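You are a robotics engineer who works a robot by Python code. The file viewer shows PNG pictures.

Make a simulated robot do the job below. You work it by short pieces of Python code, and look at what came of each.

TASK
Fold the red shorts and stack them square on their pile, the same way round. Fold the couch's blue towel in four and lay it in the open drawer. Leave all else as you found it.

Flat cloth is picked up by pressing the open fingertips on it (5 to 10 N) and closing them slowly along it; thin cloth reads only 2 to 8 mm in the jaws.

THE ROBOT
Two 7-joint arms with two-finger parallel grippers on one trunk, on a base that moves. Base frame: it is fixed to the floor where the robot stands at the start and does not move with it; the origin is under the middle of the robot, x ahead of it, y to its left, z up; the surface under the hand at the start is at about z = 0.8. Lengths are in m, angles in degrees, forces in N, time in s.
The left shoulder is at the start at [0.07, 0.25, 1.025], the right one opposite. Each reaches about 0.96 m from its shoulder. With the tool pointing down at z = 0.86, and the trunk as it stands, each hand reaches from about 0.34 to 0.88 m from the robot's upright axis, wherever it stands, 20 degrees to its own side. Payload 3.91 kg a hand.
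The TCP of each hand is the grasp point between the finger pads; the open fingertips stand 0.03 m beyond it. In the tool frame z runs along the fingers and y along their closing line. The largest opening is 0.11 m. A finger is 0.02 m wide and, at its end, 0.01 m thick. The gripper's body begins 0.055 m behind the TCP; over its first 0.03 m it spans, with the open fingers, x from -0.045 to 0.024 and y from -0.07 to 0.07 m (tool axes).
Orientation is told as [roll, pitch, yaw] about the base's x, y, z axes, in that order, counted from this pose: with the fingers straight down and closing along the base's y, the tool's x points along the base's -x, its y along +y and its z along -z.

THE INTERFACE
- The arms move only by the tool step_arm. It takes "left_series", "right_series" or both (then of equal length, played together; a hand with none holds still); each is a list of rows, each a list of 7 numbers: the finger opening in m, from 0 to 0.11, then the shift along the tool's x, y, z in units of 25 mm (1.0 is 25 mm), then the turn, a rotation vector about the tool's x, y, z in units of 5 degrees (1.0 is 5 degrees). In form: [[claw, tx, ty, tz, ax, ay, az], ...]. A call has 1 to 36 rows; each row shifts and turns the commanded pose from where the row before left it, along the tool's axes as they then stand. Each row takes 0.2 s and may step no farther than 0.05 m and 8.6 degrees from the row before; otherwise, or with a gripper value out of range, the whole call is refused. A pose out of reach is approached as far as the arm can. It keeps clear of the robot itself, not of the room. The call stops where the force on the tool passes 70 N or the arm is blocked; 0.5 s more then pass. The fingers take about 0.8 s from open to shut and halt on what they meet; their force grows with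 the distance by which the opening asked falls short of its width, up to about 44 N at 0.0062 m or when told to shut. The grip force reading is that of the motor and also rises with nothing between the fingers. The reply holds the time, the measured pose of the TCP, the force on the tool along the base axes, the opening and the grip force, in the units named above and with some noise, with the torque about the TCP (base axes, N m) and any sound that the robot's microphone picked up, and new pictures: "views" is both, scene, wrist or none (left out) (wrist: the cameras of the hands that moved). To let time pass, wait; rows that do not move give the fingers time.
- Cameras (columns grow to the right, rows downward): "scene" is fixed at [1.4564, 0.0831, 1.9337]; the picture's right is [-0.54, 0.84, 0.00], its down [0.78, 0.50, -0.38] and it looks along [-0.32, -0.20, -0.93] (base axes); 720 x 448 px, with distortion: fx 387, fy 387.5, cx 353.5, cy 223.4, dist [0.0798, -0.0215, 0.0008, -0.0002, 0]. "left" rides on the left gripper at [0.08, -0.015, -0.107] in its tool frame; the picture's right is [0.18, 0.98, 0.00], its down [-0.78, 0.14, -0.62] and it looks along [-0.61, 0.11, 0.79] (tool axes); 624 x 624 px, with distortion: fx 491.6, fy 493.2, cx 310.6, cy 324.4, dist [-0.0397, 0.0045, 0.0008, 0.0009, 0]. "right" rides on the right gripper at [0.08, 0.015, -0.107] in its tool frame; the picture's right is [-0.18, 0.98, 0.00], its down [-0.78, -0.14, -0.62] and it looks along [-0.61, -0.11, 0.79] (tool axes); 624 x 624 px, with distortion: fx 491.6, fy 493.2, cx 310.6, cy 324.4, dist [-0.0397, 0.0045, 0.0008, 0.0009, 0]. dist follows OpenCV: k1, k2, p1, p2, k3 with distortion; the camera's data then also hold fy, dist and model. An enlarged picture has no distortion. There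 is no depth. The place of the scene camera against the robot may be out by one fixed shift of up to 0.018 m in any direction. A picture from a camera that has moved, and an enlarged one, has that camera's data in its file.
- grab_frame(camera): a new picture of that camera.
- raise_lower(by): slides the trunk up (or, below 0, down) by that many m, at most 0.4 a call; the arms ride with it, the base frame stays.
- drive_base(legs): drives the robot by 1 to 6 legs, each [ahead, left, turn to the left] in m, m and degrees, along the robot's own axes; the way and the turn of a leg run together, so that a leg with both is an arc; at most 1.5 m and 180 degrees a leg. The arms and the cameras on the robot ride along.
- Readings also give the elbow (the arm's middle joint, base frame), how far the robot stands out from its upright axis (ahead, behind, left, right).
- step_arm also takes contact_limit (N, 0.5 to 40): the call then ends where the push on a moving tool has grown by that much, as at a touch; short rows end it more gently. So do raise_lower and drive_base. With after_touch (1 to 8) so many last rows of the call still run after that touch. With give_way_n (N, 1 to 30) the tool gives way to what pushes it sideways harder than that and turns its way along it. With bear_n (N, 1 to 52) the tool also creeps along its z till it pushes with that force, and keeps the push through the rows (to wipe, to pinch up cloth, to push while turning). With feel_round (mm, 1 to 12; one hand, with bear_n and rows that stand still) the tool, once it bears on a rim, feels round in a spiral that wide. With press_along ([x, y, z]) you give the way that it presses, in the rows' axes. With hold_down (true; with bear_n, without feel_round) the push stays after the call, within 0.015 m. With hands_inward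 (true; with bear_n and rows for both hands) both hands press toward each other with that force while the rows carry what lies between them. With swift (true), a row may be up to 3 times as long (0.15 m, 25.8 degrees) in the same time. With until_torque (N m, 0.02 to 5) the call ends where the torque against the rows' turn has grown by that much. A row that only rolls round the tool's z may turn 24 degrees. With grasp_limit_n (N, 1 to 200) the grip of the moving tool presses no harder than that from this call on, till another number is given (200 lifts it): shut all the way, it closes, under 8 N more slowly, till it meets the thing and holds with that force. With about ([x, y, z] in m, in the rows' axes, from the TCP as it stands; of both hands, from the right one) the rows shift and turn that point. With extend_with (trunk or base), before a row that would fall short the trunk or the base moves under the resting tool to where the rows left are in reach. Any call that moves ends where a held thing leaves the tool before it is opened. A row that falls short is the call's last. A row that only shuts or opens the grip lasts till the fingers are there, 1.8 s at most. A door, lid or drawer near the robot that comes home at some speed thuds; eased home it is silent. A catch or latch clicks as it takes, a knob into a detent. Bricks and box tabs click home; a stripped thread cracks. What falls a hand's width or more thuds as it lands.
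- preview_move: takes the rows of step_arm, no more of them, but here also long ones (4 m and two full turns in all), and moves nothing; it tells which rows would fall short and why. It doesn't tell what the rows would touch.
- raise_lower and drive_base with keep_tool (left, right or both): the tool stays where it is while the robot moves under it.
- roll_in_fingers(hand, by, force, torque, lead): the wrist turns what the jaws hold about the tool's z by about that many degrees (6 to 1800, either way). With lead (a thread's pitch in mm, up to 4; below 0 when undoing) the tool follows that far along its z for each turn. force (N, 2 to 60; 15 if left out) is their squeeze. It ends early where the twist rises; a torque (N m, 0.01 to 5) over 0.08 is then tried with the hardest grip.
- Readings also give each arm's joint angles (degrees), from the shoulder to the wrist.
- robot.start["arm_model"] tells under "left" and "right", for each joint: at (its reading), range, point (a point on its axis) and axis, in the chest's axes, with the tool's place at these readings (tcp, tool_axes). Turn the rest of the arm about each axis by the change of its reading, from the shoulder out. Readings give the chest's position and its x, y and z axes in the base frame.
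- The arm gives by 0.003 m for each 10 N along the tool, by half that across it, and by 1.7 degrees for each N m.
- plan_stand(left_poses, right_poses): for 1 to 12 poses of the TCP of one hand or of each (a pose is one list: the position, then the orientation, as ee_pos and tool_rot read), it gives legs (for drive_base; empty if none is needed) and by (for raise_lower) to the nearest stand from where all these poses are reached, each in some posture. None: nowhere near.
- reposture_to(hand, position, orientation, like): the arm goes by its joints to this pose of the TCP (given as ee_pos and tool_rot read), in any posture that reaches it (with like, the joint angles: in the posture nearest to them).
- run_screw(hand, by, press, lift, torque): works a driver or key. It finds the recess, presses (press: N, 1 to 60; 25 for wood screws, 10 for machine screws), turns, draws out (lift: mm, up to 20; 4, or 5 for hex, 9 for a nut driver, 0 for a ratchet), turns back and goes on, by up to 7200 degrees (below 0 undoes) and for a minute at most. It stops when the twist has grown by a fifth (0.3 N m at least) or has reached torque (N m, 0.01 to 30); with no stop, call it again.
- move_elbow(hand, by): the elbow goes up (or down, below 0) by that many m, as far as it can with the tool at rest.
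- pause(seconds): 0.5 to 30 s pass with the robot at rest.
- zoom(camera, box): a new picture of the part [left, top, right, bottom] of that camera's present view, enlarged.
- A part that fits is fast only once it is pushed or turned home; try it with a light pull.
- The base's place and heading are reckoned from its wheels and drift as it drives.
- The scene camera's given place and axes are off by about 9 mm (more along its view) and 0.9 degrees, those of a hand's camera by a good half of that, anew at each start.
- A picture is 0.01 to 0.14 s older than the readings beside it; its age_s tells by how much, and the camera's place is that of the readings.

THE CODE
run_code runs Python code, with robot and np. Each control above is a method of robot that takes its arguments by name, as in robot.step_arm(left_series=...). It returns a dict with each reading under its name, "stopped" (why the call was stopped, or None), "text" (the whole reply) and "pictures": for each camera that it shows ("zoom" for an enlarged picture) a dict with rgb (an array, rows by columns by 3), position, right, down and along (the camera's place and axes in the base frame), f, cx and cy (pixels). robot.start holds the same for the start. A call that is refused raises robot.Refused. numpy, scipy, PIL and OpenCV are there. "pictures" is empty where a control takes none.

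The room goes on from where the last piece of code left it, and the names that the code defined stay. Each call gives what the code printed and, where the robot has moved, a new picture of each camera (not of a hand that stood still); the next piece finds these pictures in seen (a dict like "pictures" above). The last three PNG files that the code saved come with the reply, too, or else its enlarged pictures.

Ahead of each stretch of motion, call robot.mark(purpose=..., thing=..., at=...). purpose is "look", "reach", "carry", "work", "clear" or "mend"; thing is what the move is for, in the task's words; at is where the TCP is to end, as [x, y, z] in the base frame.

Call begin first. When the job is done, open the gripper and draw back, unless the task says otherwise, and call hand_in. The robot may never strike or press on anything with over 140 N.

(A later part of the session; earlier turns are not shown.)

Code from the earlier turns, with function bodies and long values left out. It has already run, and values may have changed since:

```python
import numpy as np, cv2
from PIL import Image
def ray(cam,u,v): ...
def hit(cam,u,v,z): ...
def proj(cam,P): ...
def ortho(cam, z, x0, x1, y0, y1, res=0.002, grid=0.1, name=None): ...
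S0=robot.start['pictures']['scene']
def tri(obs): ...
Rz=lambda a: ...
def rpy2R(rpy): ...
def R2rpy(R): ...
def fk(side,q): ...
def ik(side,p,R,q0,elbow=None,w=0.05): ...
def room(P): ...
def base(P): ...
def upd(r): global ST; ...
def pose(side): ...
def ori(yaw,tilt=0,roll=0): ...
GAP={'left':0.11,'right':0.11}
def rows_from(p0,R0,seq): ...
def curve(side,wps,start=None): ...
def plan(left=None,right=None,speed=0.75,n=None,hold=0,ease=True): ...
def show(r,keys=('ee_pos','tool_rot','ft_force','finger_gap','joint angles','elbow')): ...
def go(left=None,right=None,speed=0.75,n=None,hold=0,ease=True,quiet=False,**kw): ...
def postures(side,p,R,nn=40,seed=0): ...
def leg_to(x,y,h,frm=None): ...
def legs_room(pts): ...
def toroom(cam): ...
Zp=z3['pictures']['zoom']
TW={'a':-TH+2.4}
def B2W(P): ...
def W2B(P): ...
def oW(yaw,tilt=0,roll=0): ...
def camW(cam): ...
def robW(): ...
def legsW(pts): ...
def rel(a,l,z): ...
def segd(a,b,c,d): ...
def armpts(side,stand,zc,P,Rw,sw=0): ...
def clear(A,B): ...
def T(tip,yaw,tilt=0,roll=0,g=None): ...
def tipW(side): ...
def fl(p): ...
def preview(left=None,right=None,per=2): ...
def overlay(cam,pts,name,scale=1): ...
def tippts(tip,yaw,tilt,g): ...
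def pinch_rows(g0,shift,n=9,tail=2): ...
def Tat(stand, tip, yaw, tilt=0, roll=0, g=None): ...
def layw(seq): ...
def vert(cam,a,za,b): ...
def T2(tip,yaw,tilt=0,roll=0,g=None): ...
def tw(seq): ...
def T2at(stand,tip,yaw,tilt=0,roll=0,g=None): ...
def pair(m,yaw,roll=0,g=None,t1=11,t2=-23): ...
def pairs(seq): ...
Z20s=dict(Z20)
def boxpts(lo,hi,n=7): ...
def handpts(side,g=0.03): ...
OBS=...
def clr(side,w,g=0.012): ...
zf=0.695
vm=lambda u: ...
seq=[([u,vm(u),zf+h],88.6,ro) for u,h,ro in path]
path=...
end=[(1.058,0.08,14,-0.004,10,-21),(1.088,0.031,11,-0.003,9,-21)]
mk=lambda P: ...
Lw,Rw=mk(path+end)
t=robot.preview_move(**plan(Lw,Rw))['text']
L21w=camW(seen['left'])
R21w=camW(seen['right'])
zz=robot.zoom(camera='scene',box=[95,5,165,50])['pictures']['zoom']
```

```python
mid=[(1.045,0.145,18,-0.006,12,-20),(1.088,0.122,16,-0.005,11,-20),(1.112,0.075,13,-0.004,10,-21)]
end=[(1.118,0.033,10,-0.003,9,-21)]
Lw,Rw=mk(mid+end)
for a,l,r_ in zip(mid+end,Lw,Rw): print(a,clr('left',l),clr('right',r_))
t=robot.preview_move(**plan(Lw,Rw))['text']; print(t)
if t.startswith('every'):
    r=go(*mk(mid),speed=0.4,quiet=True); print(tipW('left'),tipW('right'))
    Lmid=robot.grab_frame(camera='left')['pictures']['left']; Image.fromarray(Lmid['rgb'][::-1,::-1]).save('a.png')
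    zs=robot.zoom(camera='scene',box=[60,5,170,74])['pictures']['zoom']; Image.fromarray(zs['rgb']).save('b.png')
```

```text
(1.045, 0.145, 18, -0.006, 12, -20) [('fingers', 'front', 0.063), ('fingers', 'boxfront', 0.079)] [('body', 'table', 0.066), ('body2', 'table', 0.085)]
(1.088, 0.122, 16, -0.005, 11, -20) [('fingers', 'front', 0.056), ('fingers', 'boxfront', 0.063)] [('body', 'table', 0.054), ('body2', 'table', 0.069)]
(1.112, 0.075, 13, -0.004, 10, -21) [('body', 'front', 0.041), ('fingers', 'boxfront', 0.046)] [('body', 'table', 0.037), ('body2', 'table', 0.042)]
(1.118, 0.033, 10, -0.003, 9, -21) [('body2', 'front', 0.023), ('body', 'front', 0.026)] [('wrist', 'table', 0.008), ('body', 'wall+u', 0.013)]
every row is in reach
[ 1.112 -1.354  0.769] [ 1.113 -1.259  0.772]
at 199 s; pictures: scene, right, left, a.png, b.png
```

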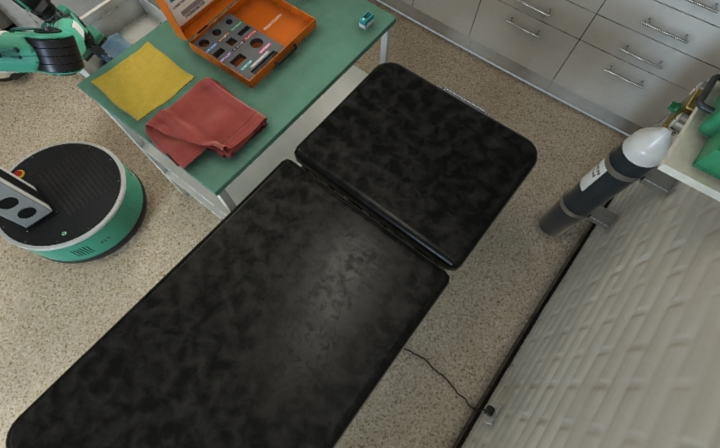

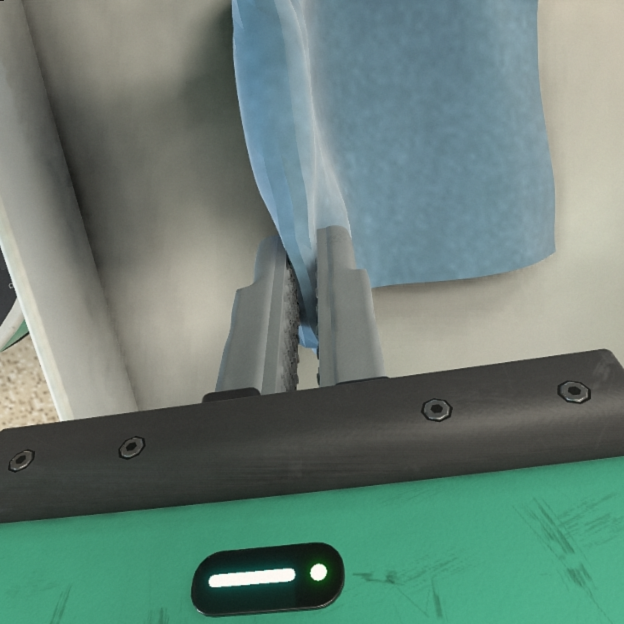

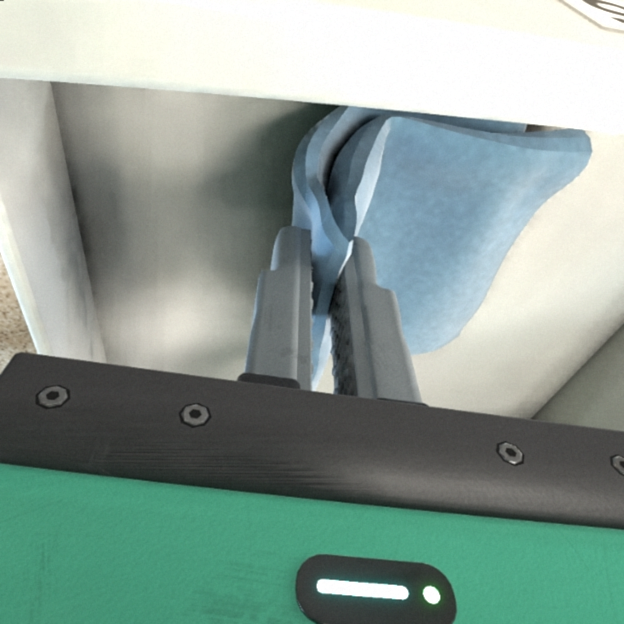

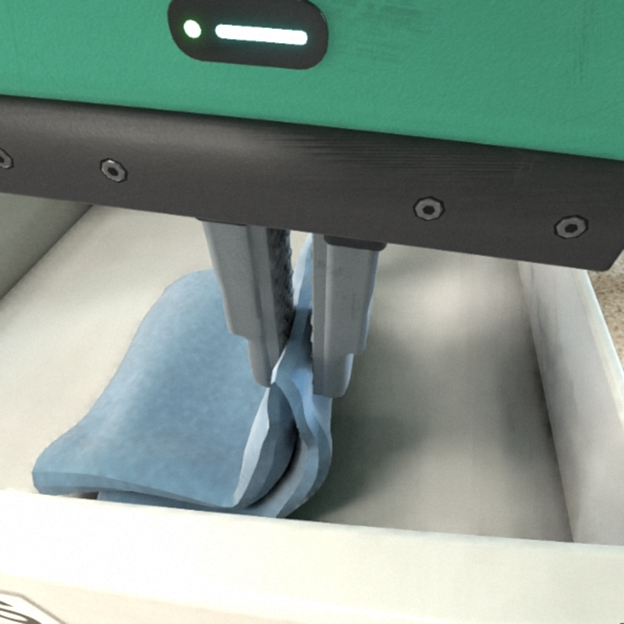

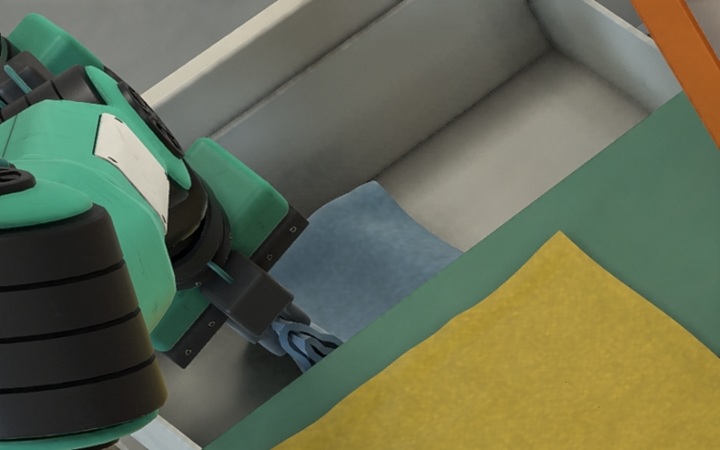

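```python
Lc=camW(Lmid); Rc=camW(seen['right'])
print('ends',hit(Lc,590,148,0.706),hit(Lc,525,128,0.70),hit(Rc,555,252,0.703),'wall foot',hit(Rc,100,280,0.695),hit(Lc,80,230,0.695),'wall top',hit(Lc,52,90,0.765),hit(Rc,30,335,0.765))
end=[(1.132,0.055,11,-0.003,9,-21),(1.143,0.032,9,-0.003,9,-21)]
Lw,Rw=mk(end)
for a,l,r_ in zip(end,Lw,Rw): print(a,clr('left',l),clr('right',r_))
r=go(Lw,Rw,n=6,ease=False,contact_limit=5,quiet=True); show(r,('ft_force','finger_gap')); print(tipW('left'),tipW('right'))
```

```text
ends [ 0.964 -1.364  0.706] [ 0.999 -1.368  0.7  ] [ 0.979 -1.225  0.703] wall foot [ 1.199 -1.259  0.695] [ 1.196 -1.307  0.695] wall top [ 1.178 -1.403  0.765] [ 1.206 -1.254  0.765]
(1.132, 0.055, 11, -0.003, 9, -21) [('body', 'front', 0.031), ('fingers', 'wall+u', 0.038)] [('wrist', 'table', 0.026), ('body', 'table', 0.034)]
(1.143, 0.032, 9, -0.003, 9, -21) [('body2', 'front', 0.024), ('fingers', 'wall+u', 0.025)] [('wrist', 'table', 0.009), ('body', 'wall+u', 0.017)]
t 201.8 stopped: None
  left {'ft_force': [0.3, 0.9, 0.4], 'finger_gap': 0.0083}
  right {'ft_force': [-1.1, -0.1, 0.1], 'finger_gap': 0.0078}
   left joints allow a turn about the tool's z of: [210.0, -230.0] | right joints allow a turn about the tool's z of: [250.0, -180.0] | trunk travel left (down, up): [-0.66, 0.28] | robot x, y, heading: [1.4996, -1.5939, 162.6] | stands out: [0.55, 0.29, 0.49, 0.53] | chest position: [1.4988, -1.5948, 1.2245]
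[ 1.141 -1.354  0.728] [ 1.144 -1.259  0.729]
at 202 s; pictures: scene, right, left
```

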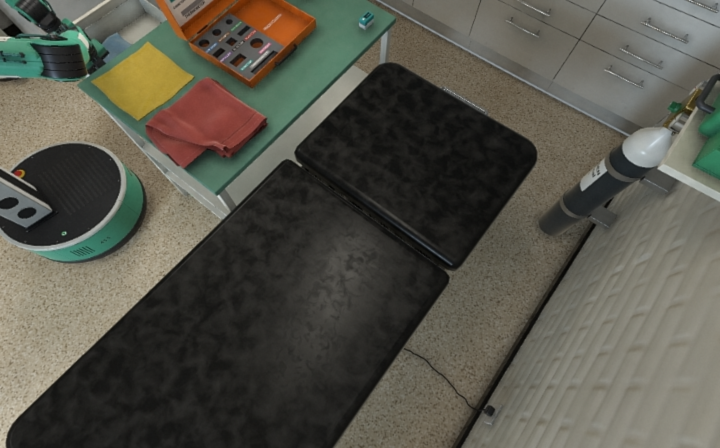

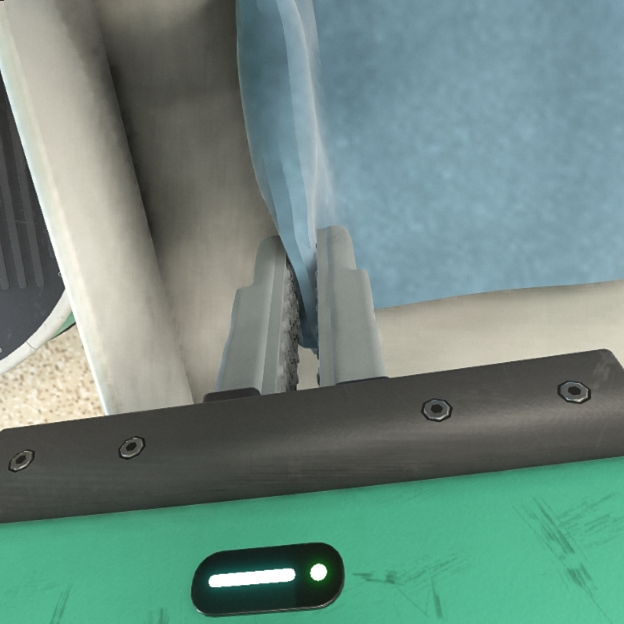

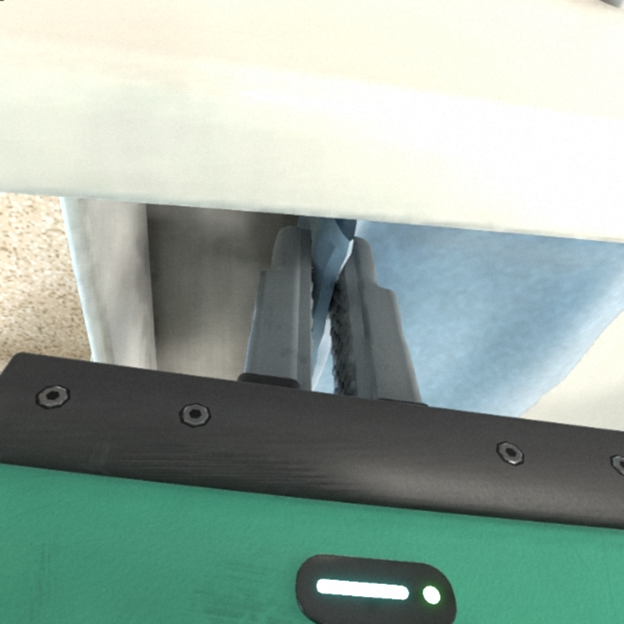

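```python
Lc=camW(seen['left']); Rc=camW(seen['right'])
wall=min(hit(Rc,190,400,0.695)[0],hit(Rc,108,410,0.765)[0],hit(Lc,147,205,0.695)[0],hit(Lc,70,200,0.765)[0]); print('wall',hit(Rc,190,400,0.695),hit(Rc,108,410,0.765),hit(Lc,147,205,0.695),hit(Lc,70,200,0.765))
um=min(1.160,wall-0.036); print(um)
mk2=lambda P:pairs([([u,vm(u)-0.003,zf+h],88.6,ro,g,9,-21) for u,h,ro,g in P])
robot.mark(purpose='clear',thing='blue towel',at=fl(W2B([1.10,-1.37,0.98])))
r=go(*mk2([(1.151,0.032,9,0.024)]),n=2,hold=2,ease=False,contact_limit=6,quiet=True); show(r,('ft_force','finger_gap'))
if not r['stopped']:
    Lw,Rw=mk2([(um,0.036,8,0.024),(um,0.075,7,0.024),(um-0.01,0.15,4,0.03)])
    Lw.append(T([1.09,-1.385,0.97],88.6,5,g=0.06)); Rw.append(T([1.13,-1.22,0.98],88.6,-18,g=0.06))
    t=robot.preview_move(**plan(Lw,Rw))['text']; print(t)
    if t.startswith('every'):
        r=go(Lw,Rw,speed=0.45,hold=1,quiet=True); show(r,('ft_force','finger_gap')); print(tipW('left'),tipW('right'))
```

```text
wall [ 1.203 -1.206  0.695] [ 1.207 -1.236  0.765] [ 1.195 -1.348  0.695] [ 1.199 -1.397  0.765]
1.159278660071217
t 202.9 stopped: None
  left {'ft_force': [0.1, 0.4, 0.1], 'finger_gap': 0.0241}
  right {'ft_force': [-0.8, 0.8, 0.2], 'finger_gap': 0.0239}
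   left joints allow a turn about the tool's z of: [210.0, -230.0] | right joints allow a turn about the tool's z of: [250.0, -180.0] | trunk travel left (down, up): [-0.66, 0.28] | robot x, y, heading: [1.4996, -1.5939, 162.6] | stands out: [0.55, 0.29, 0.49, 0.53] | chest position: [1.4988, -1.5949, 1.2245]
every row is in reach
t 206.5 stopped: None
  left {'ft_force': [0.1, 0.4, 0.1], 'finger_gap': 0.061}
  right {'ft_force': [-0.9, 0.3, -0.2], 'finger_gap': 0.0589}
   left joints allow a turn about the tool's z of: [160.0, -180.0] | right joints allow a turn about the tool's z of: [220.0, -140.0] | trunk travel left (down, up): [-0.66, 0.28] | robot x, y, heading: [1.4996, -1.5939, 162.6] | stands out: [0.59, 0.29, 0.51, 0.57] | chest position: [1.4984, -1.5948, 1.224]
[ 1.09  -1.385  0.971] [ 1.131 -1.221  0.98 ]
at 207 s; pictures: scene, right, left
```

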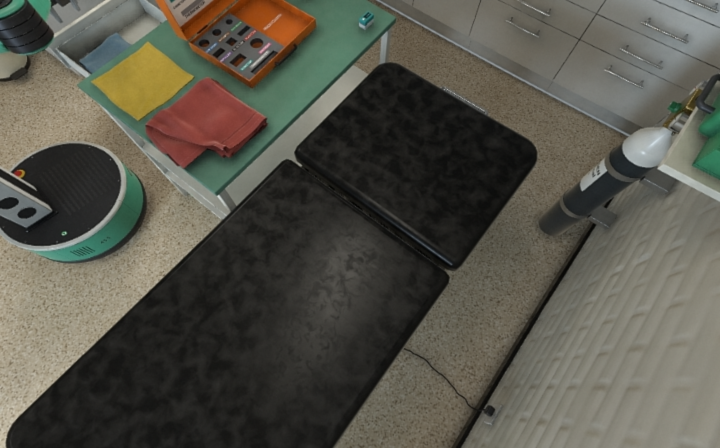

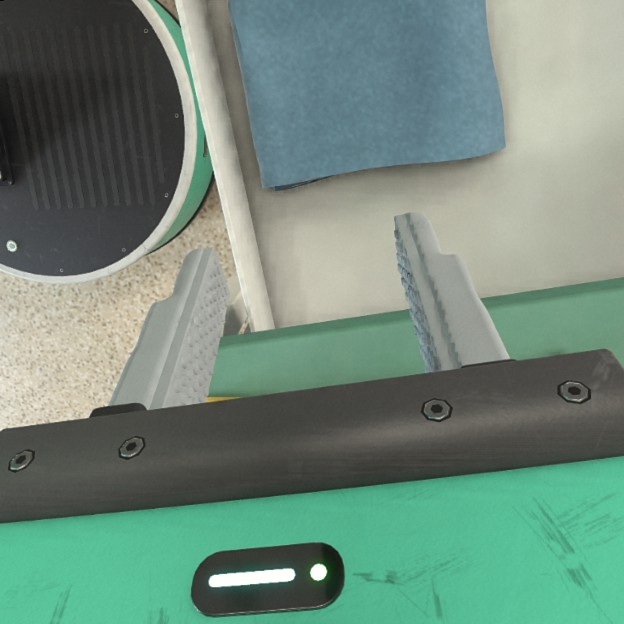

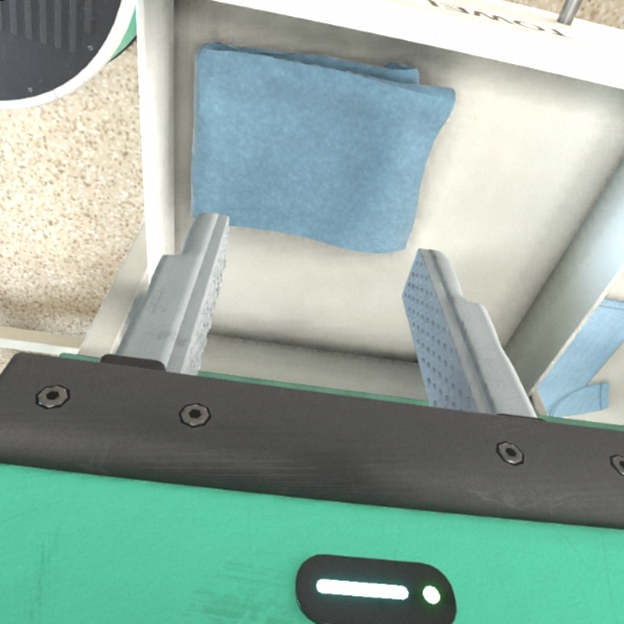

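```python
zz=robot.zoom(camera='left',box=[180,0,470,290])['pictures']['zoom']; zzw=camW(zz)
a=ortho(zzw,0.712,0.9,1.25,-1.45,-1.15,res=0.0005,grid=0.05); Image.fromarray(np.hstack([a,np.ascontiguousarray(zz['rgb'][::-1,::-1])[:a.shape[0]]])).save('a.png')
zs=robot.zoom(camera='scene',box=[130,60,290,180])['pictures']['zoom']
Image.fromarray(np.vstack([zs['rgb'],Zp['rgb']])).save('b.png')
Sn=robot.grab_frame(camera='scene')['pictures']['scene']['rgb']
df=np.abs(cv2.GaussianBlur(Sn,(3,3),0).astype(int)-cv2.GaussianBlur(S0['rgb'],(3,3),0).astype(int)).max(2)
Image.fromarray(np.clip(df*4,0,255).astype(np.uint8)).save('c.png')
```

```text
at 207 s; pictures: a.png, b.png, c.png
```

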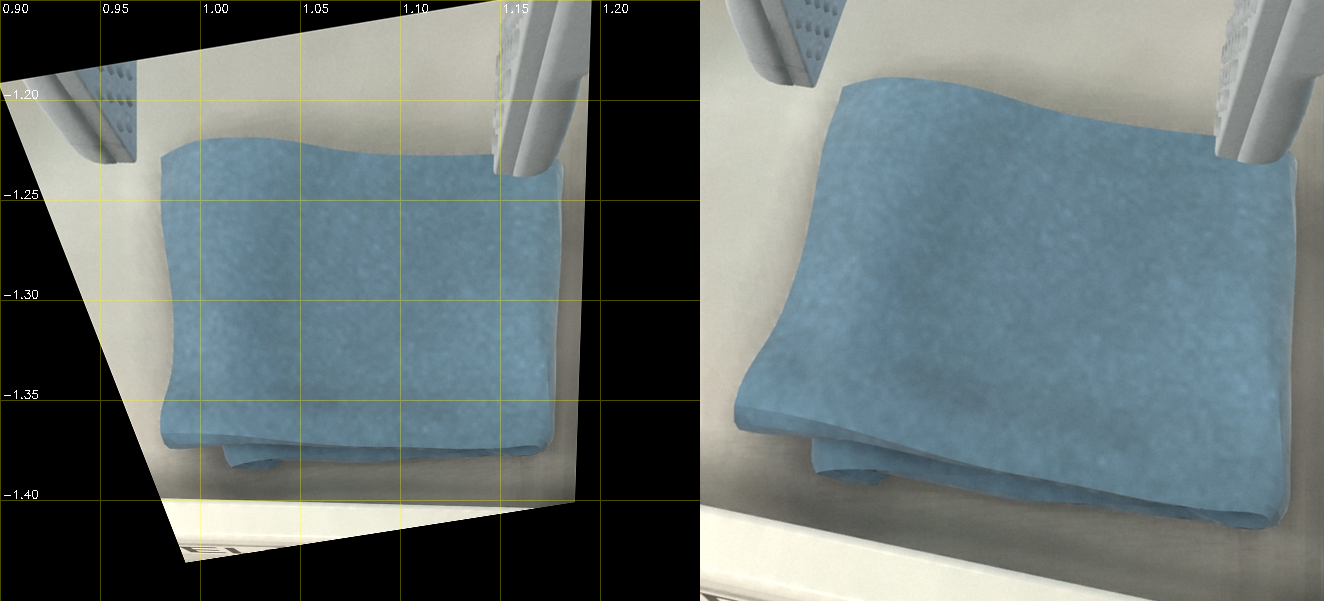

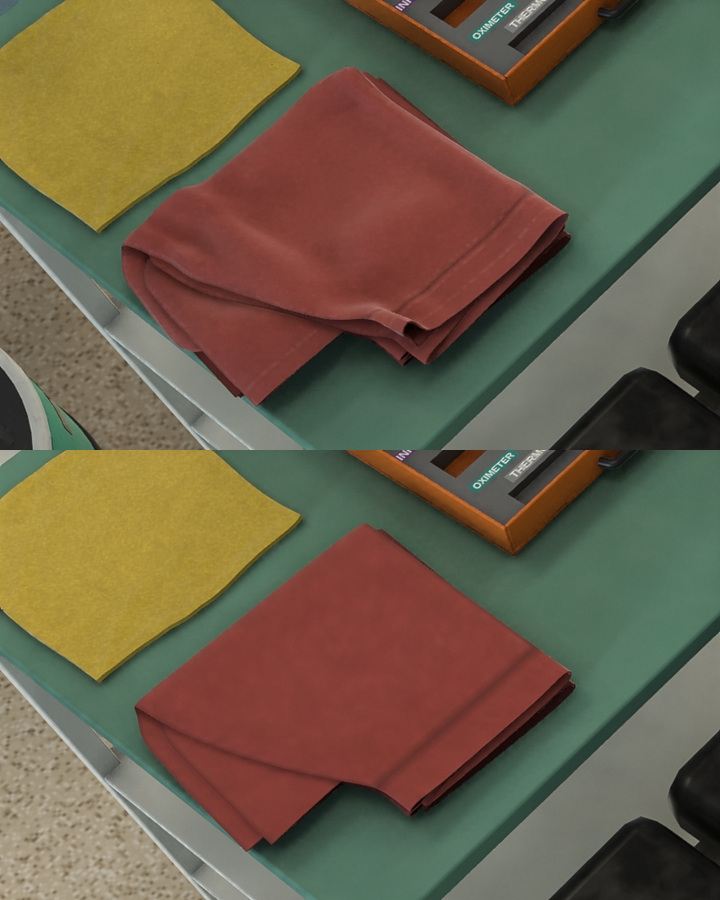

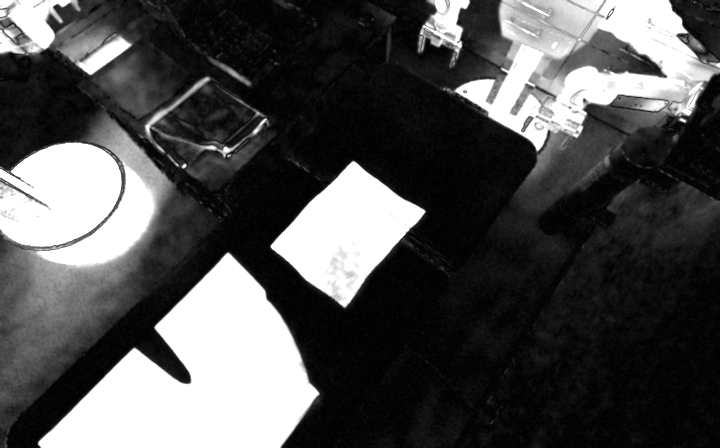

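```python
zl=camW(robot.zoom(camera='left',box=[180,0,470,290])['pictures']['zoom']); zr=camW(robot.zoom(camera='right',box=[220,0,520,300])['pictures']['zoom'])
def gray(c,z,dx=0,dy=0):
    g=ortho(c,z,0.96+dx,1.2+dx-1e-6,-1.40+dy+1e-6,-1.20+dy,res=0.0005,grid=None).astype(np.float32).mean(2)[:400,:480]
    return cv2.GaussianBlur(g,(0,0),1.5)-cv2.GaussianBlur(g,(0,0),7)
def ncc(a,b,k=41):
    f=lambda x:cv2.GaussianBlur(x,(0,0),k/3.5); return f(a*b)/np.sqrt(f(a*a)*f(b*b)+1e-6)
zsw=np.arange(0.685,0.745,0.001)
GL=[gray(zl,z) for z in zsw]
best=None
for dx in np.arange(-0.008,0.0121,0.001):
    C=np.array([ncc(GL[i],gray(zr,z,dx)) for i,z in list(enumerate(zsw))[::2]]); s=C.max(0)[80:250,70:400].mean()
    if best is None or s>best[0]: best=(s,dx)
print(best)
C=np.array([ncc(GL[i],gray(zr,z,best[1])) for i,z in enumerate(zsw)]); H=zsw[C.argmax(0)]; Q=C.max(0)
for v in(-1.24,-1.26,-1.28,-1.30,-1.32,-1.34):
    r_=int((-1.20-v)/0.0005); print(v,[('%.0f'%((H[r_,int((u-0.96)/0.0005)]-0.695)*1000) if Q[r_,int((u-0.96)/0.0005)]>0.35 else '-') for u in np.arange(0.99,1.175,0.0125)])
Image.fromarray(cv2.applyColorMap(np.clip((H-0.69)/0.05*255,0,255).astype(np.uint8),cv2.COLORMAP_JET)[:,:,::-1]*(Q>0.3)[...,None].astype(np.uint8)).save('c.png')
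Image.fromarray(zr['rgb'][::-1,::-1]).save('b.png')
z9=robot.zoom(camera='left',box=[350,30,470,150])['pictures']['zoom']; Image.fromarray(z9['rgb'][::-1,::-1]).save('a.png')
```

```text
(np.float32(0.75082016), np.float64(0.004))
-1.24 ['18', '22', '24', '25', '24', '-', '-', '-', '-', '-', '-', '-', '-', '-', '-']
-1.26 ['20', '23', '25', '25', '23', '21', '19', '19', '19', '19', '19', '19', '19', '19', '20']
-1.28 ['20', '24', '25', '25', '22', '19', '19', '18', '18', '19', '18', '18', '18', '18', '19']
-1.3 ['12', '24', '27', '25', '23', '20', '18', '18', '18', '18', '18', '18', '18', '19', '20']
-1.32 ['1', '-', '-', '-', '23', '21', '19', '19', '18', '18', '18', '18', '18', '19', '21']
-1.34 ['-', '-', '-5', '-', '23', '24', '27', '-', '-', '-', '18', '18', '18', '20', '21']
at 207 s; pictures: c.png, b.png, a.png
```

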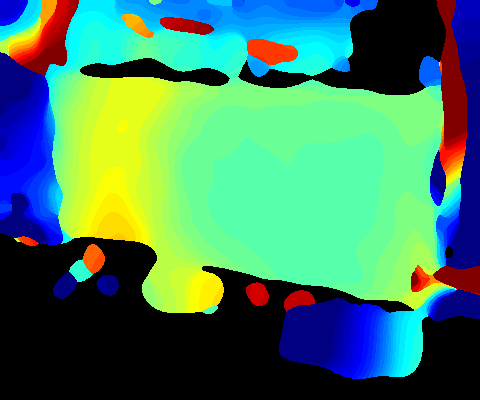

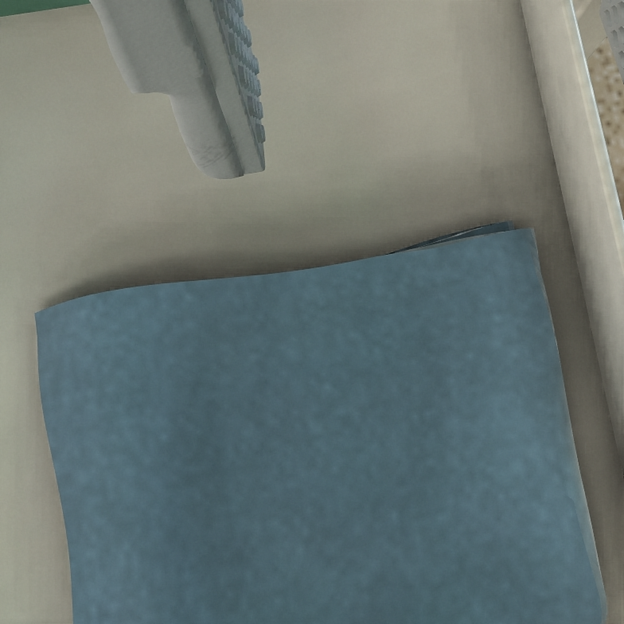

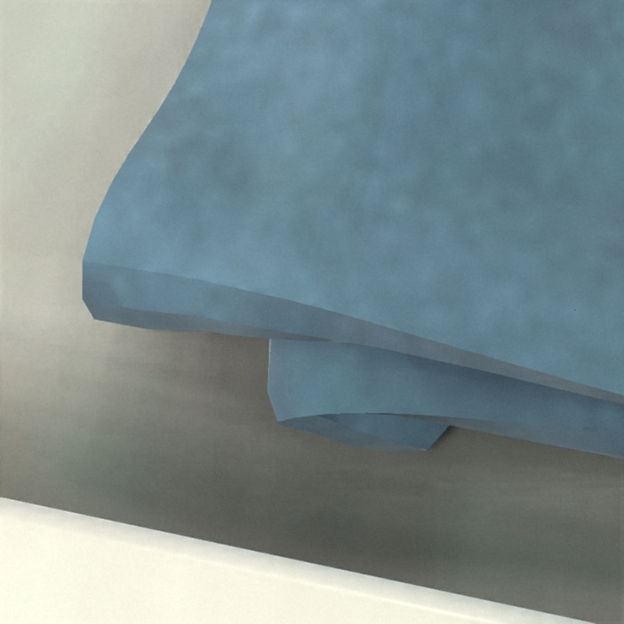

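```python
mk3=lambda P:pairs([([u,-1.3015-0.024*(u-1.118)+dv,zf+h],88.6,ro,g,t1,t2) for u,h,ro,g,dv,t1,t2 in P])
appr=[(1.118,0.14,0,0.076,0,11,-20),(1.118,0.04,0,0.076,0,11,-20)]; down=[(1.118,0.002,0,0.076,0,11,-20)]
Lw,Rw=mk3(appr+down); print(clr('left',Lw[-1],0.076),clr('right',Rw[-1],0.076))
out=[(1.118,0.19,0,0,0,11,-20),(0.95,0.20,10,0,-0.015,15,-17),(0.78,0.19,22,0,-0.015,15,-17),(0.775,0.11,25,0,-0.012,15,-17),(0.84,0.105,25,0,-0.01,14,-18),(0.91,0.06,22,0,-0.005,12,-19),(1.03,0.02,0,0,0,11,-20)]
t=preview(*mk3(appr+down+out)); print(t)
Lo,Ro=mk3(out)
for a,l,r_ in zip(out,Lo,Ro): print(a,clr('left',l)[0],clr('right',r_)[0])
if t.startswith('every'):
    robot.mark(purpose='mend',thing='blue towel (tucked-under end)',at=fl(Lw[-1][0]))
    r=go(*mk3(appr),speed=0.6,quiet=True); print(tipW('left'),tipW('right'))
    r=go(*mk3(down),n=5,ease=False,contact_limit=3,quiet=True); print(r['stopped'],tipW('left'),tipW('right')); show(r,('ft_force','torque'))
```

```text
[('cam', 'front', 0.002), ('body2', 'front', 0.008)] [('wrist', 'table', 0.001), ('body', 'wall+u', 0.004)]
right hand would fall short: row 7 (row 7: the arm is stretched; short by 0.006 m and 0.0 degrees; another posture of the arm reaches the last pose; with extend_with the robot looks for a place from which the rows are in reach)
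(1.118, 0.19, 0, 0, 0, 11, -20) ('fingers', 'front', 0.103) ('fingers', 'table', 0.112)
(0.95, 0.2, 10, 0, -0.015, 15, -17) ('fingers', 'front', 0.102) ('wrist', 'lid', 0.047)
(0.78, 0.19, 22, 0, -0.015, 15, -17) ('fingers', 'front', 0.092) ('wrist', 'lid', 0.042)
(0.775, 0.11, 25, 0, -0.012, 15, -17) ('fingers', 'wall-u', 0.031) ('fingers', 'wall-u', 0.031)
(0.84, 0.105, 25, 0, -0.01, 14, -18) ('fingers', 'wall-u', 0.033) ('wrist', 'lid', 0.035)
(0.91, 0.06, 22, 0, -0.005, 12, -19) ('body2', 'front', 0.027) ('wrist', 'table', 0.018)
(1.03, 0.02, 0, 0, 0, 11, -20) ('cam', 'front', 0.019) ('wrist', 'table', 0.006)
at 207 s; pictures: scene
```

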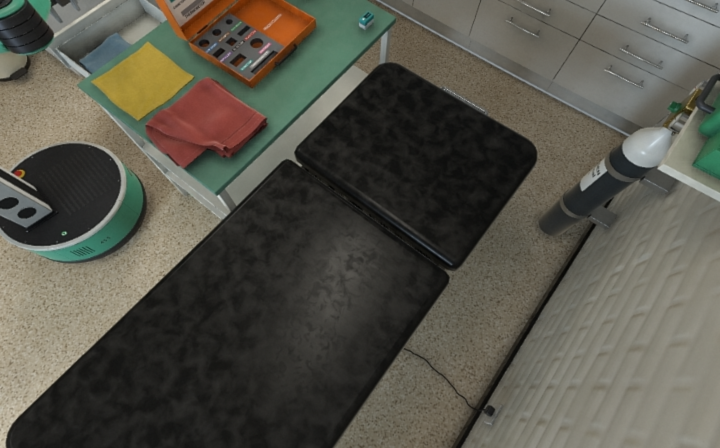

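```python
out[2]=(0.80,0.19,28,0,-0.015,15,-17); out[3]=(0.79,0.11,30,0,-0.012,15,-17)
t=preview(*mk3(appr+down+out)); print(t)
if t.startswith('every'):
    robot.mark(purpose='mend',thing='blue towel (tucked-under end)',at=fl(Lw[-1][0]))
    r=go(*mk3(appr),speed=0.6,quiet=True); print(tipW('left'),tipW('right'))
    r=go(*mk3(down),n=5,ease=False,contact_limit=3,quiet=True); print(r['stopped'],tipW('left'),tipW('right')); show(r,('ft_force','torque'))
```

```text
every row is in reach
[ 1.117 -1.35   0.734] [ 1.119 -1.253  0.737]
stopped in row 5 (left hand): the force on the tool changed by as much as was asked; the commanded pose now lies on the row's line, as far along as the tool got [ 1.117 -1.349  0.71 ] [ 1.119 -1.254  0.712]
t 211.1 stopped: stopped in row 5 (left hand): the force on the tool changed by as much as was asked; the commanded pose now lies on the row's line, as far along as the tool got
  left {'ft_force': [0.2, 0.4, 3.0], 'torque': [0.0, 0.01, -0.02]}
  right {'ft_force': [-0.5, 0.9, 3.0], 'torque': [-0.02, -0.1, 0.04]}
   left joints allow a turn about the tool's z of: [170.0, -230.0] | right joints allow a turn about the tool's z of: [210.0, -130.0] | trunk travel left (down, up): [-0.66, 0.28] | robot x, y, heading: [1.4996, -1.5939, 162.6] | stands out: [0.6, 0.29, 0.48, 0.5] | chest position: [1.499, -1.595, 1.2241] | stopped in row 5 (left hand): the force on the tool changed by as much as was asked; the commanded pose now lies on the row's line, as far along as the tool got
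at 211 s; pictures: scene, right, left
```

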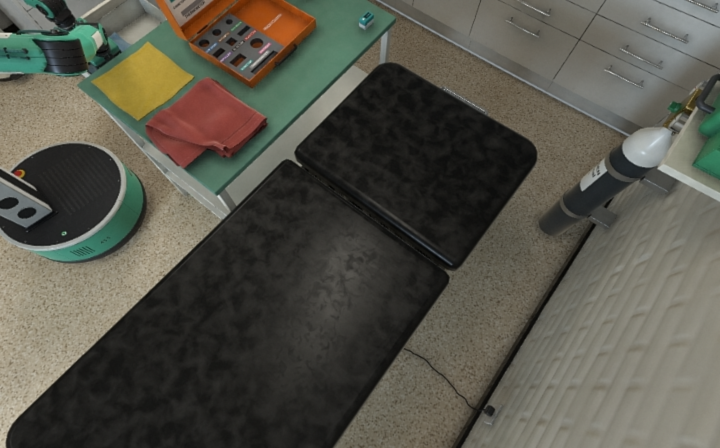

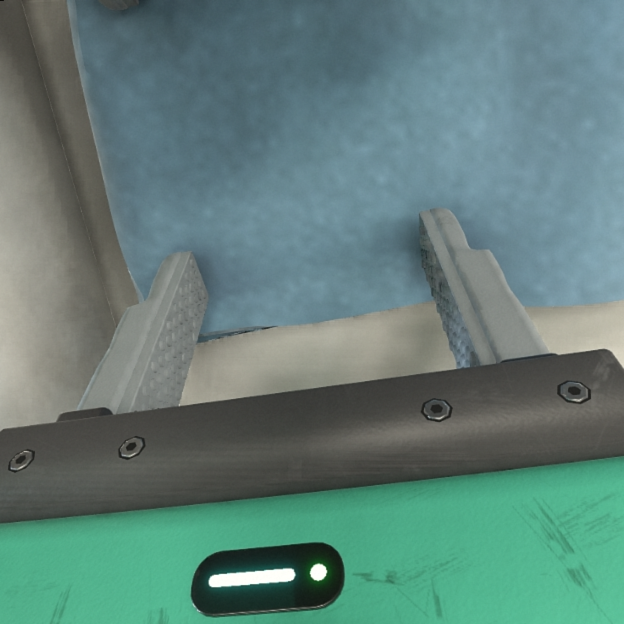

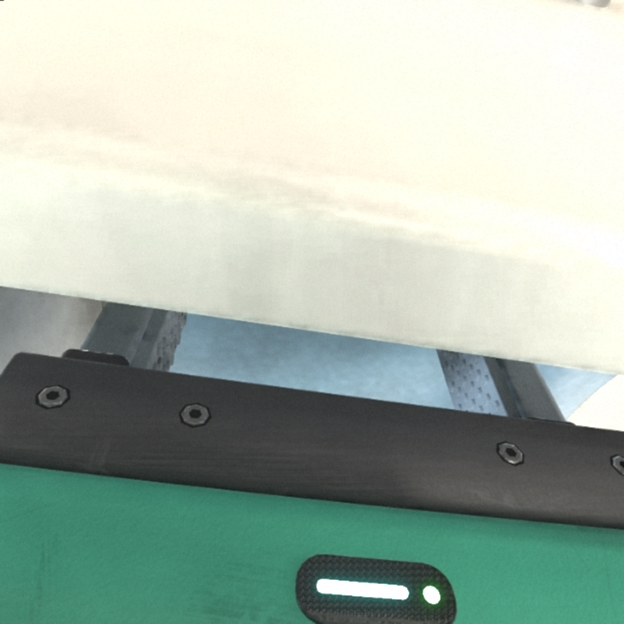

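```python
still=[[0.076,0,0,0,0,0,0]]*3
r=upd(robot.step_arm(left_series=still+pinch_rows(0.076,0,n=10),right_series=still+pinch_rows(0.076,0,n=10),bear_n=7)); GAP['left']=GAP['right']=0
show(r,('ft_force','torque','finger_gap','finger_force')); print(tipW('left'),tipW('right'))
Image.fromarray(robot.grab_frame(camera='right')['pictures']['right']['rgb'][::-1,::-1]).save('a.png')
if not r['stopped'] and min(r['left_finger_gap'],r['right_finger_gap'])>0.009:
    r=go(*mk3([(1.112,0.09,0,None,0,11,-20),(1.07,0.17,3,None,-0.003,12,-19),(1.0,0.20,8,None,-0.01,14,-18)]),speed=0.45,hold=2,quiet=True); show(r,('ft_force','finger_gap')); print(tipW('left'),tipW('right'))
    zs=robot.zoom(camera='scene',box=[60,0,170,69])['pictures']['zoom']; Image.fromarray(zs['rgb']).save('b.png')
```

```text
t 216.2 stopped: None
  left {'ft_force': [0.1, 1.8, 7.2], 'torque': [0.07, -0.02, 0.01], 'finger_gap': 0.0162, 'finger_force': 42.2}
  right {'ft_force': [-2.0, -1.9, 6.9], 'torque': [-0.1, -0.1, 0.05], 'finger_gap': 0.0158, 'finger_force': 44.4}
   left joints allow a turn about the tool's z of: [170.0, -230.0] | right joints allow a turn about the tool's z of: [210.0, -130.0] | trunk travel left (down, up): [-0.66, 0.28] | robot x, y, heading: [1.4996, -1.5939, 162.6] | stands out: [0.6, 0.29, 0.48, 0.5] | chest position: [1.4997, -1.5952, 1.2244]
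[ 1.117 -1.348  0.708] [ 1.118 -1.256  0.711]
t 219.2 stopped: None
  left {'ft_force': [1.3, 4.7, -0.1], 'finger_gap': 0.016}
  right {'ft_force': [-1.7, -4.2, -0.1], 'finger_gap': 0.0155}
   left joints allow a turn about the tool's z of: [150.0, -240.0] | right joints allow a turn about the tool's z of: [230.0, -130.0] | trunk travel left (down, up): [-0.66, 0.28] | robot x, y, heading: [1.4996, -1.5939, 162.6] | stands out: [0.7, 0.29, 0.5, 0.48] | chest position: [1.4978, -1.5948, 1.2227]
[ 0.998 -1.356  0.891] [ 1.002 -1.263  0.893]
at 219 s; pictures: scene, right, left, a.png, b.png
```

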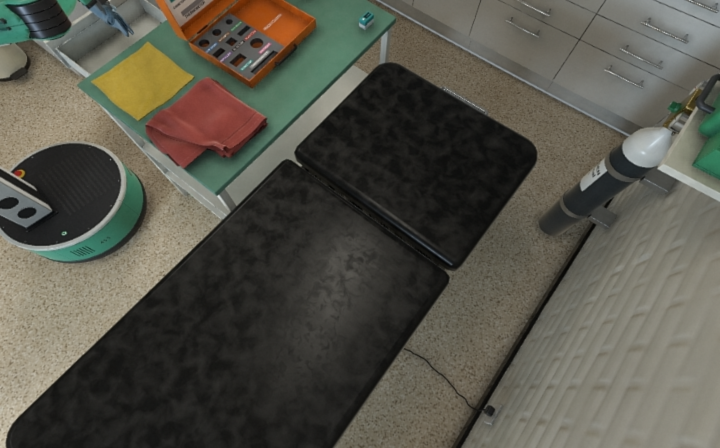

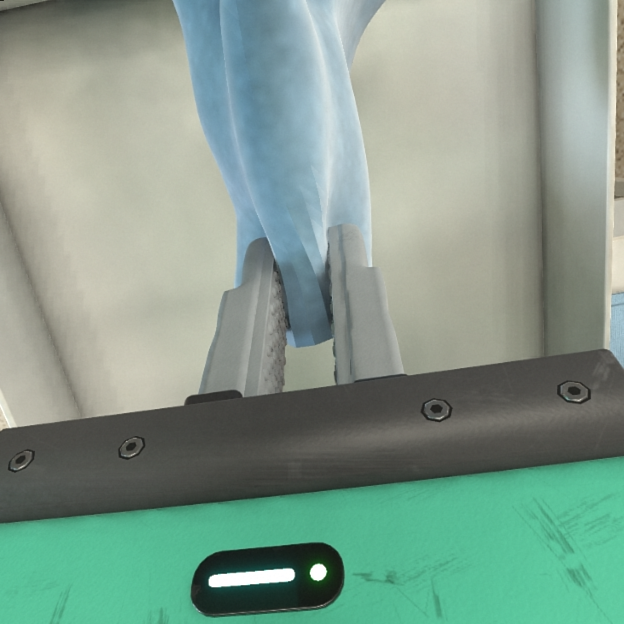

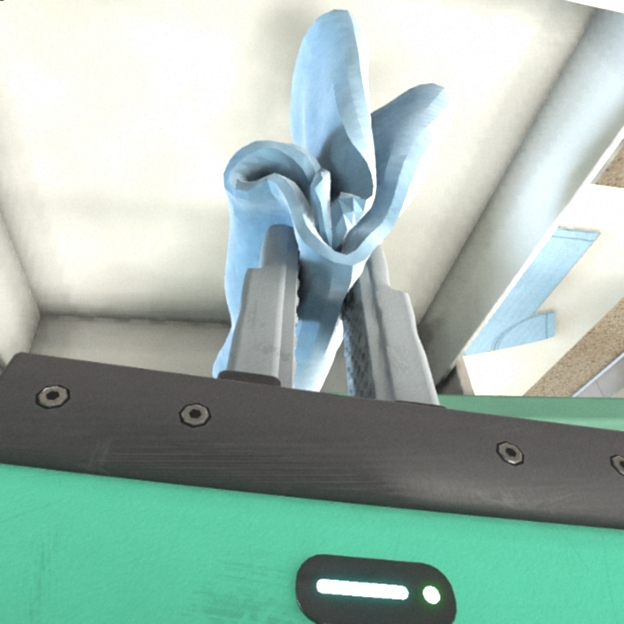

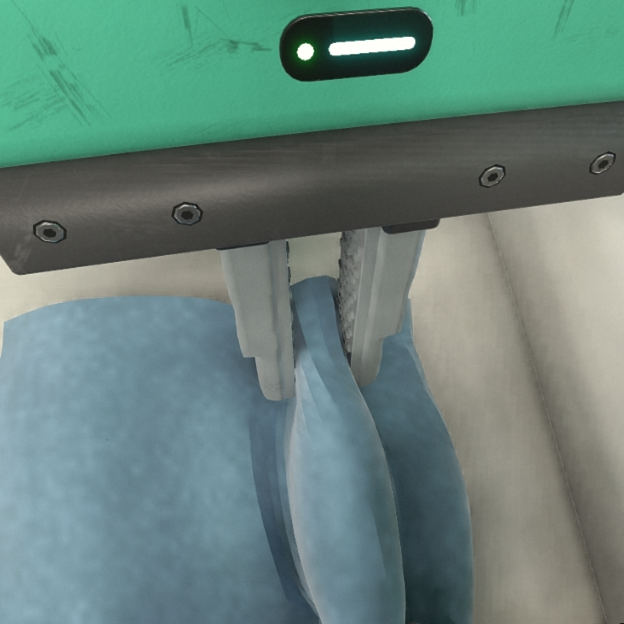

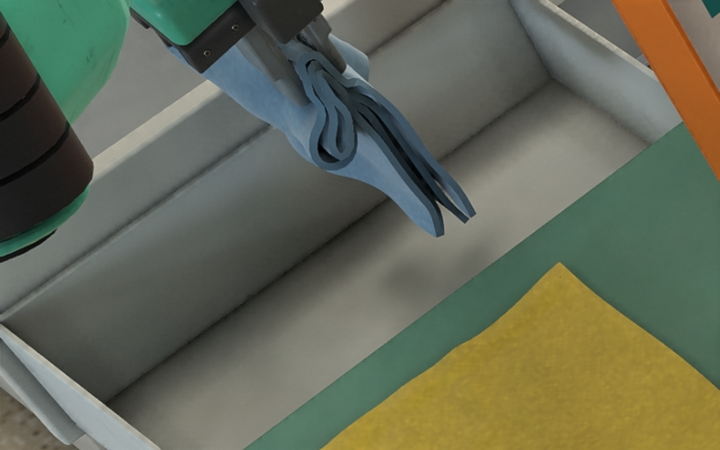

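```python
HS=0.0464
out=[(0.88,0.20,18,None,-0.015,15,-17),(0.80,0.185,28,None,-0.015,15,-17),(0.792,0.122,30,None,-0.012,15,-17),(0.84,0.113,28,None,-0.01,14,-18),(0.885,0.08,25,None,-0.006,13,-19),(0.925,0.058,22,None,-0.004,12,-19),(0.975,0.05,14,None,-0.002,11,-20)]
pl=plan(*mk3(out),speed=0.42); t=robot.preview_move(**pl)['text']; print(len(pl['left_series']),t)
if t.startswith('every'):
    robot.mark(purpose='mend',thing='blue towel (lay it again, ends trailing)',at=fl(mk3([(1.02,0.014,0,None,0,11,-20)])[0][0][0]))
    r=go(*mk3(out),speed=0.42,hold=1,quiet=True); show(r,('ft_force','finger_gap')); print(tipW('left'),tipW('right'))
    zs=robot.zoom(camera='scene',box=[80,5,170,61])['pictures']['zoom']; Image.fromarray(zs['rgb']).save('b.png')
```

```text
24 every row is in reach
t 225.2 stopped: None
  left {'ft_force': [1.0, 4.4, 0.2], 'finger_gap': 0.0154}
  right {'ft_force': [-1.3, -3.8, -0.4], 'finger_gap': 0.0153}
   left joints allow a turn about the tool's z of: [160.0, -240.0] | right joints allow a turn about the tool's z of: [220.0, -120.0] | trunk travel left (down, up): [-0.66, 0.28] | robot x, y, heading: [1.4996, -1.5939, 162.7] | stands out: [0.72, 0.29, 0.47, 0.47] | chest position: [1.4979, -1.5947, 1.2236]
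[ 0.972 -1.347  0.745] [ 0.973 -1.253  0.747]
at 225 s; pictures: scene, right, left, b.png
```

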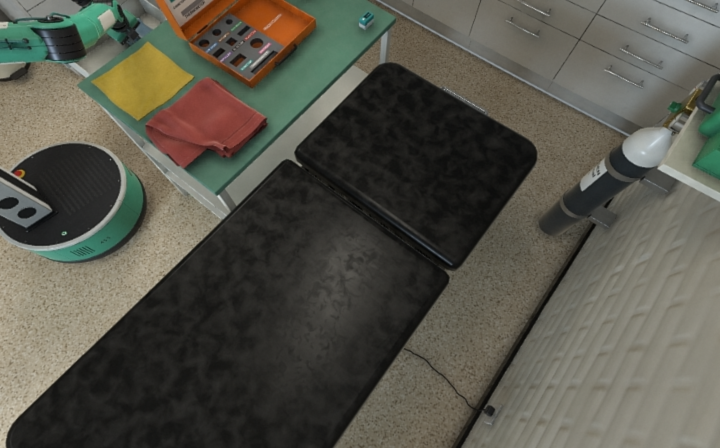

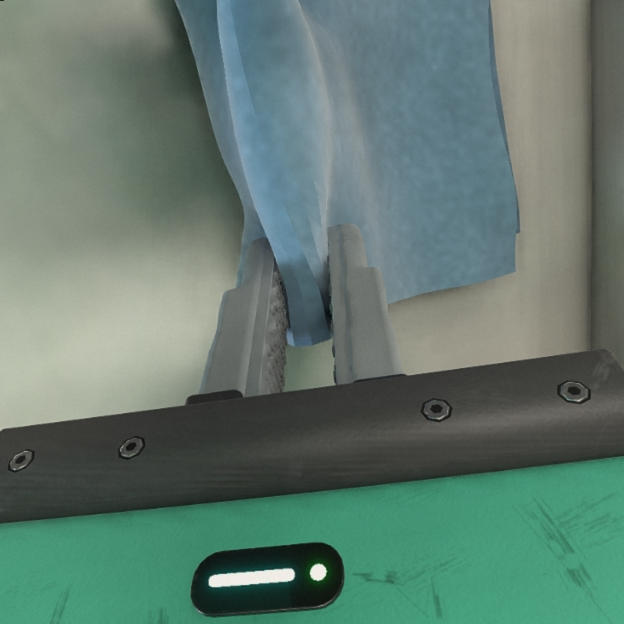

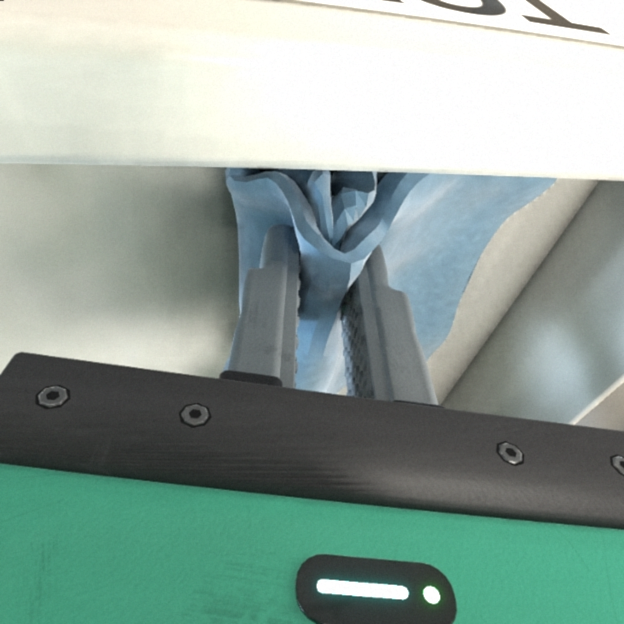

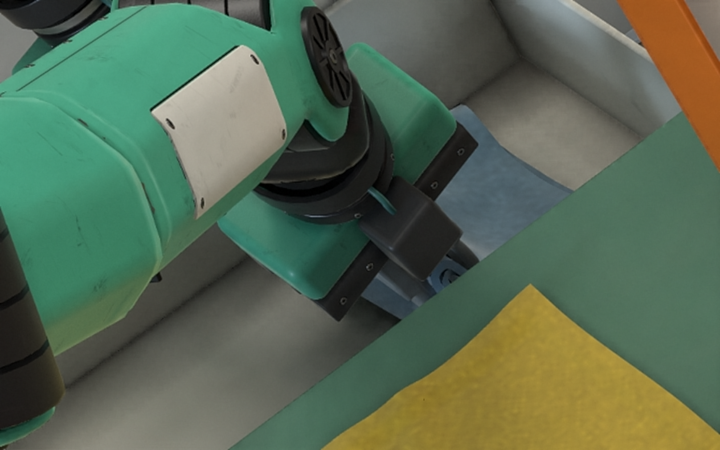

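```python
a=[(1.02,0.052,0,None,0,11,-20),(1.056,0.047,-14,None,0,11,-20)]
b=[(1.046,0.031,-14,None,0,11,-20),(1.030,0.019,-6,None,0,11,-20),(1.027,0.008,0,None,0,11,-20)]
Lw,Rw=mk3(a+b)
for s,l,r_ in zip(a+b,Lw,Rw): print(s,clr('left',l)[0],clr('right',r_)[0])
t=robot.preview_move(**plan(Lw,Rw))['text']; print(t)
if t.startswith('every'):
    r=go(*mk3(a),speed=0.5,quiet=True)
    Image.fromarray(robot.grab_frame(camera='right')['pictures']['right']['rgb'][::-1,::-1]).save('a.png')
    r=go(*mk3(b),n=9,ease=False,contact_limit=5,quiet=True); show(r,('ft_force','torque','finger_gap','tool_rot')); print(tipW('left'),tipW('right'))
```

```text
(1.02, 0.052, 0, None, 0, 11, -20) ('body', 'front', 0.043) ('body', 'table', 0.028)
(1.056, 0.047, -14, None, 0, 11, -20) ('body2', 'front', 0.032) ('wrist', 'table', 0.015)
(1.046, 0.031, -14, None, 0, 11, -20) ('body2', 'front', 0.019) ('wrist', 'table', 0.0)
(1.03, 0.019, -6, None, 0, 11, -20) ('cam', 'front', 0.016) ('wrist', 'table', 0.0)
(1.027, 0.008, 0, None, 0, 11, -20) ('cam', 'front', 0.007) ('wrist', 'table', 0.0)
every row is in reach
t 232.6 stopped: stopped in row 9 (right hand): the force on the tool changed by as much as was asked; the commanded pose now lies on the row's line, as far along as the tool got
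  left {'ft_force': [0.5, 3.0, 2.3], 'torque': [0.03, -0.12, 0.0], 'finger_gap': 0.0146, 'tool_rot': [-3.3, -11.1, 81.2]}
  right {'ft_force': [-1.1, -1.9, 2.6], 'torque': [-0.15, -0.26, 0.04], 'finger_gap': 0.015, 'tool_rot': [-3.8, 19.7, 79.4]}
   left joints allow a turn about the tool's z of: [140.0, -230.0] | right joints allow a turn about the tool's z of: [240.0, -110.0] | trunk travel left (down, up): [-0.66, 0.28] | robot x, y, heading: [1.4996, -1.5939, 162.7] | stands out: [0.7, 0.29, 0.46, 0.45] | chest position: [1.4986, -1.5951, 1.2243] | stopped in row 9 (right hand): the force on the tool changed by as much as was asked; the commanded pose now lies on the row's line, as far along as the tool got
[ 1.028 -1.345  0.712] [ 1.03  -1.252  0.714]
at 233 s; pictures: scene, right, left, a.png
```

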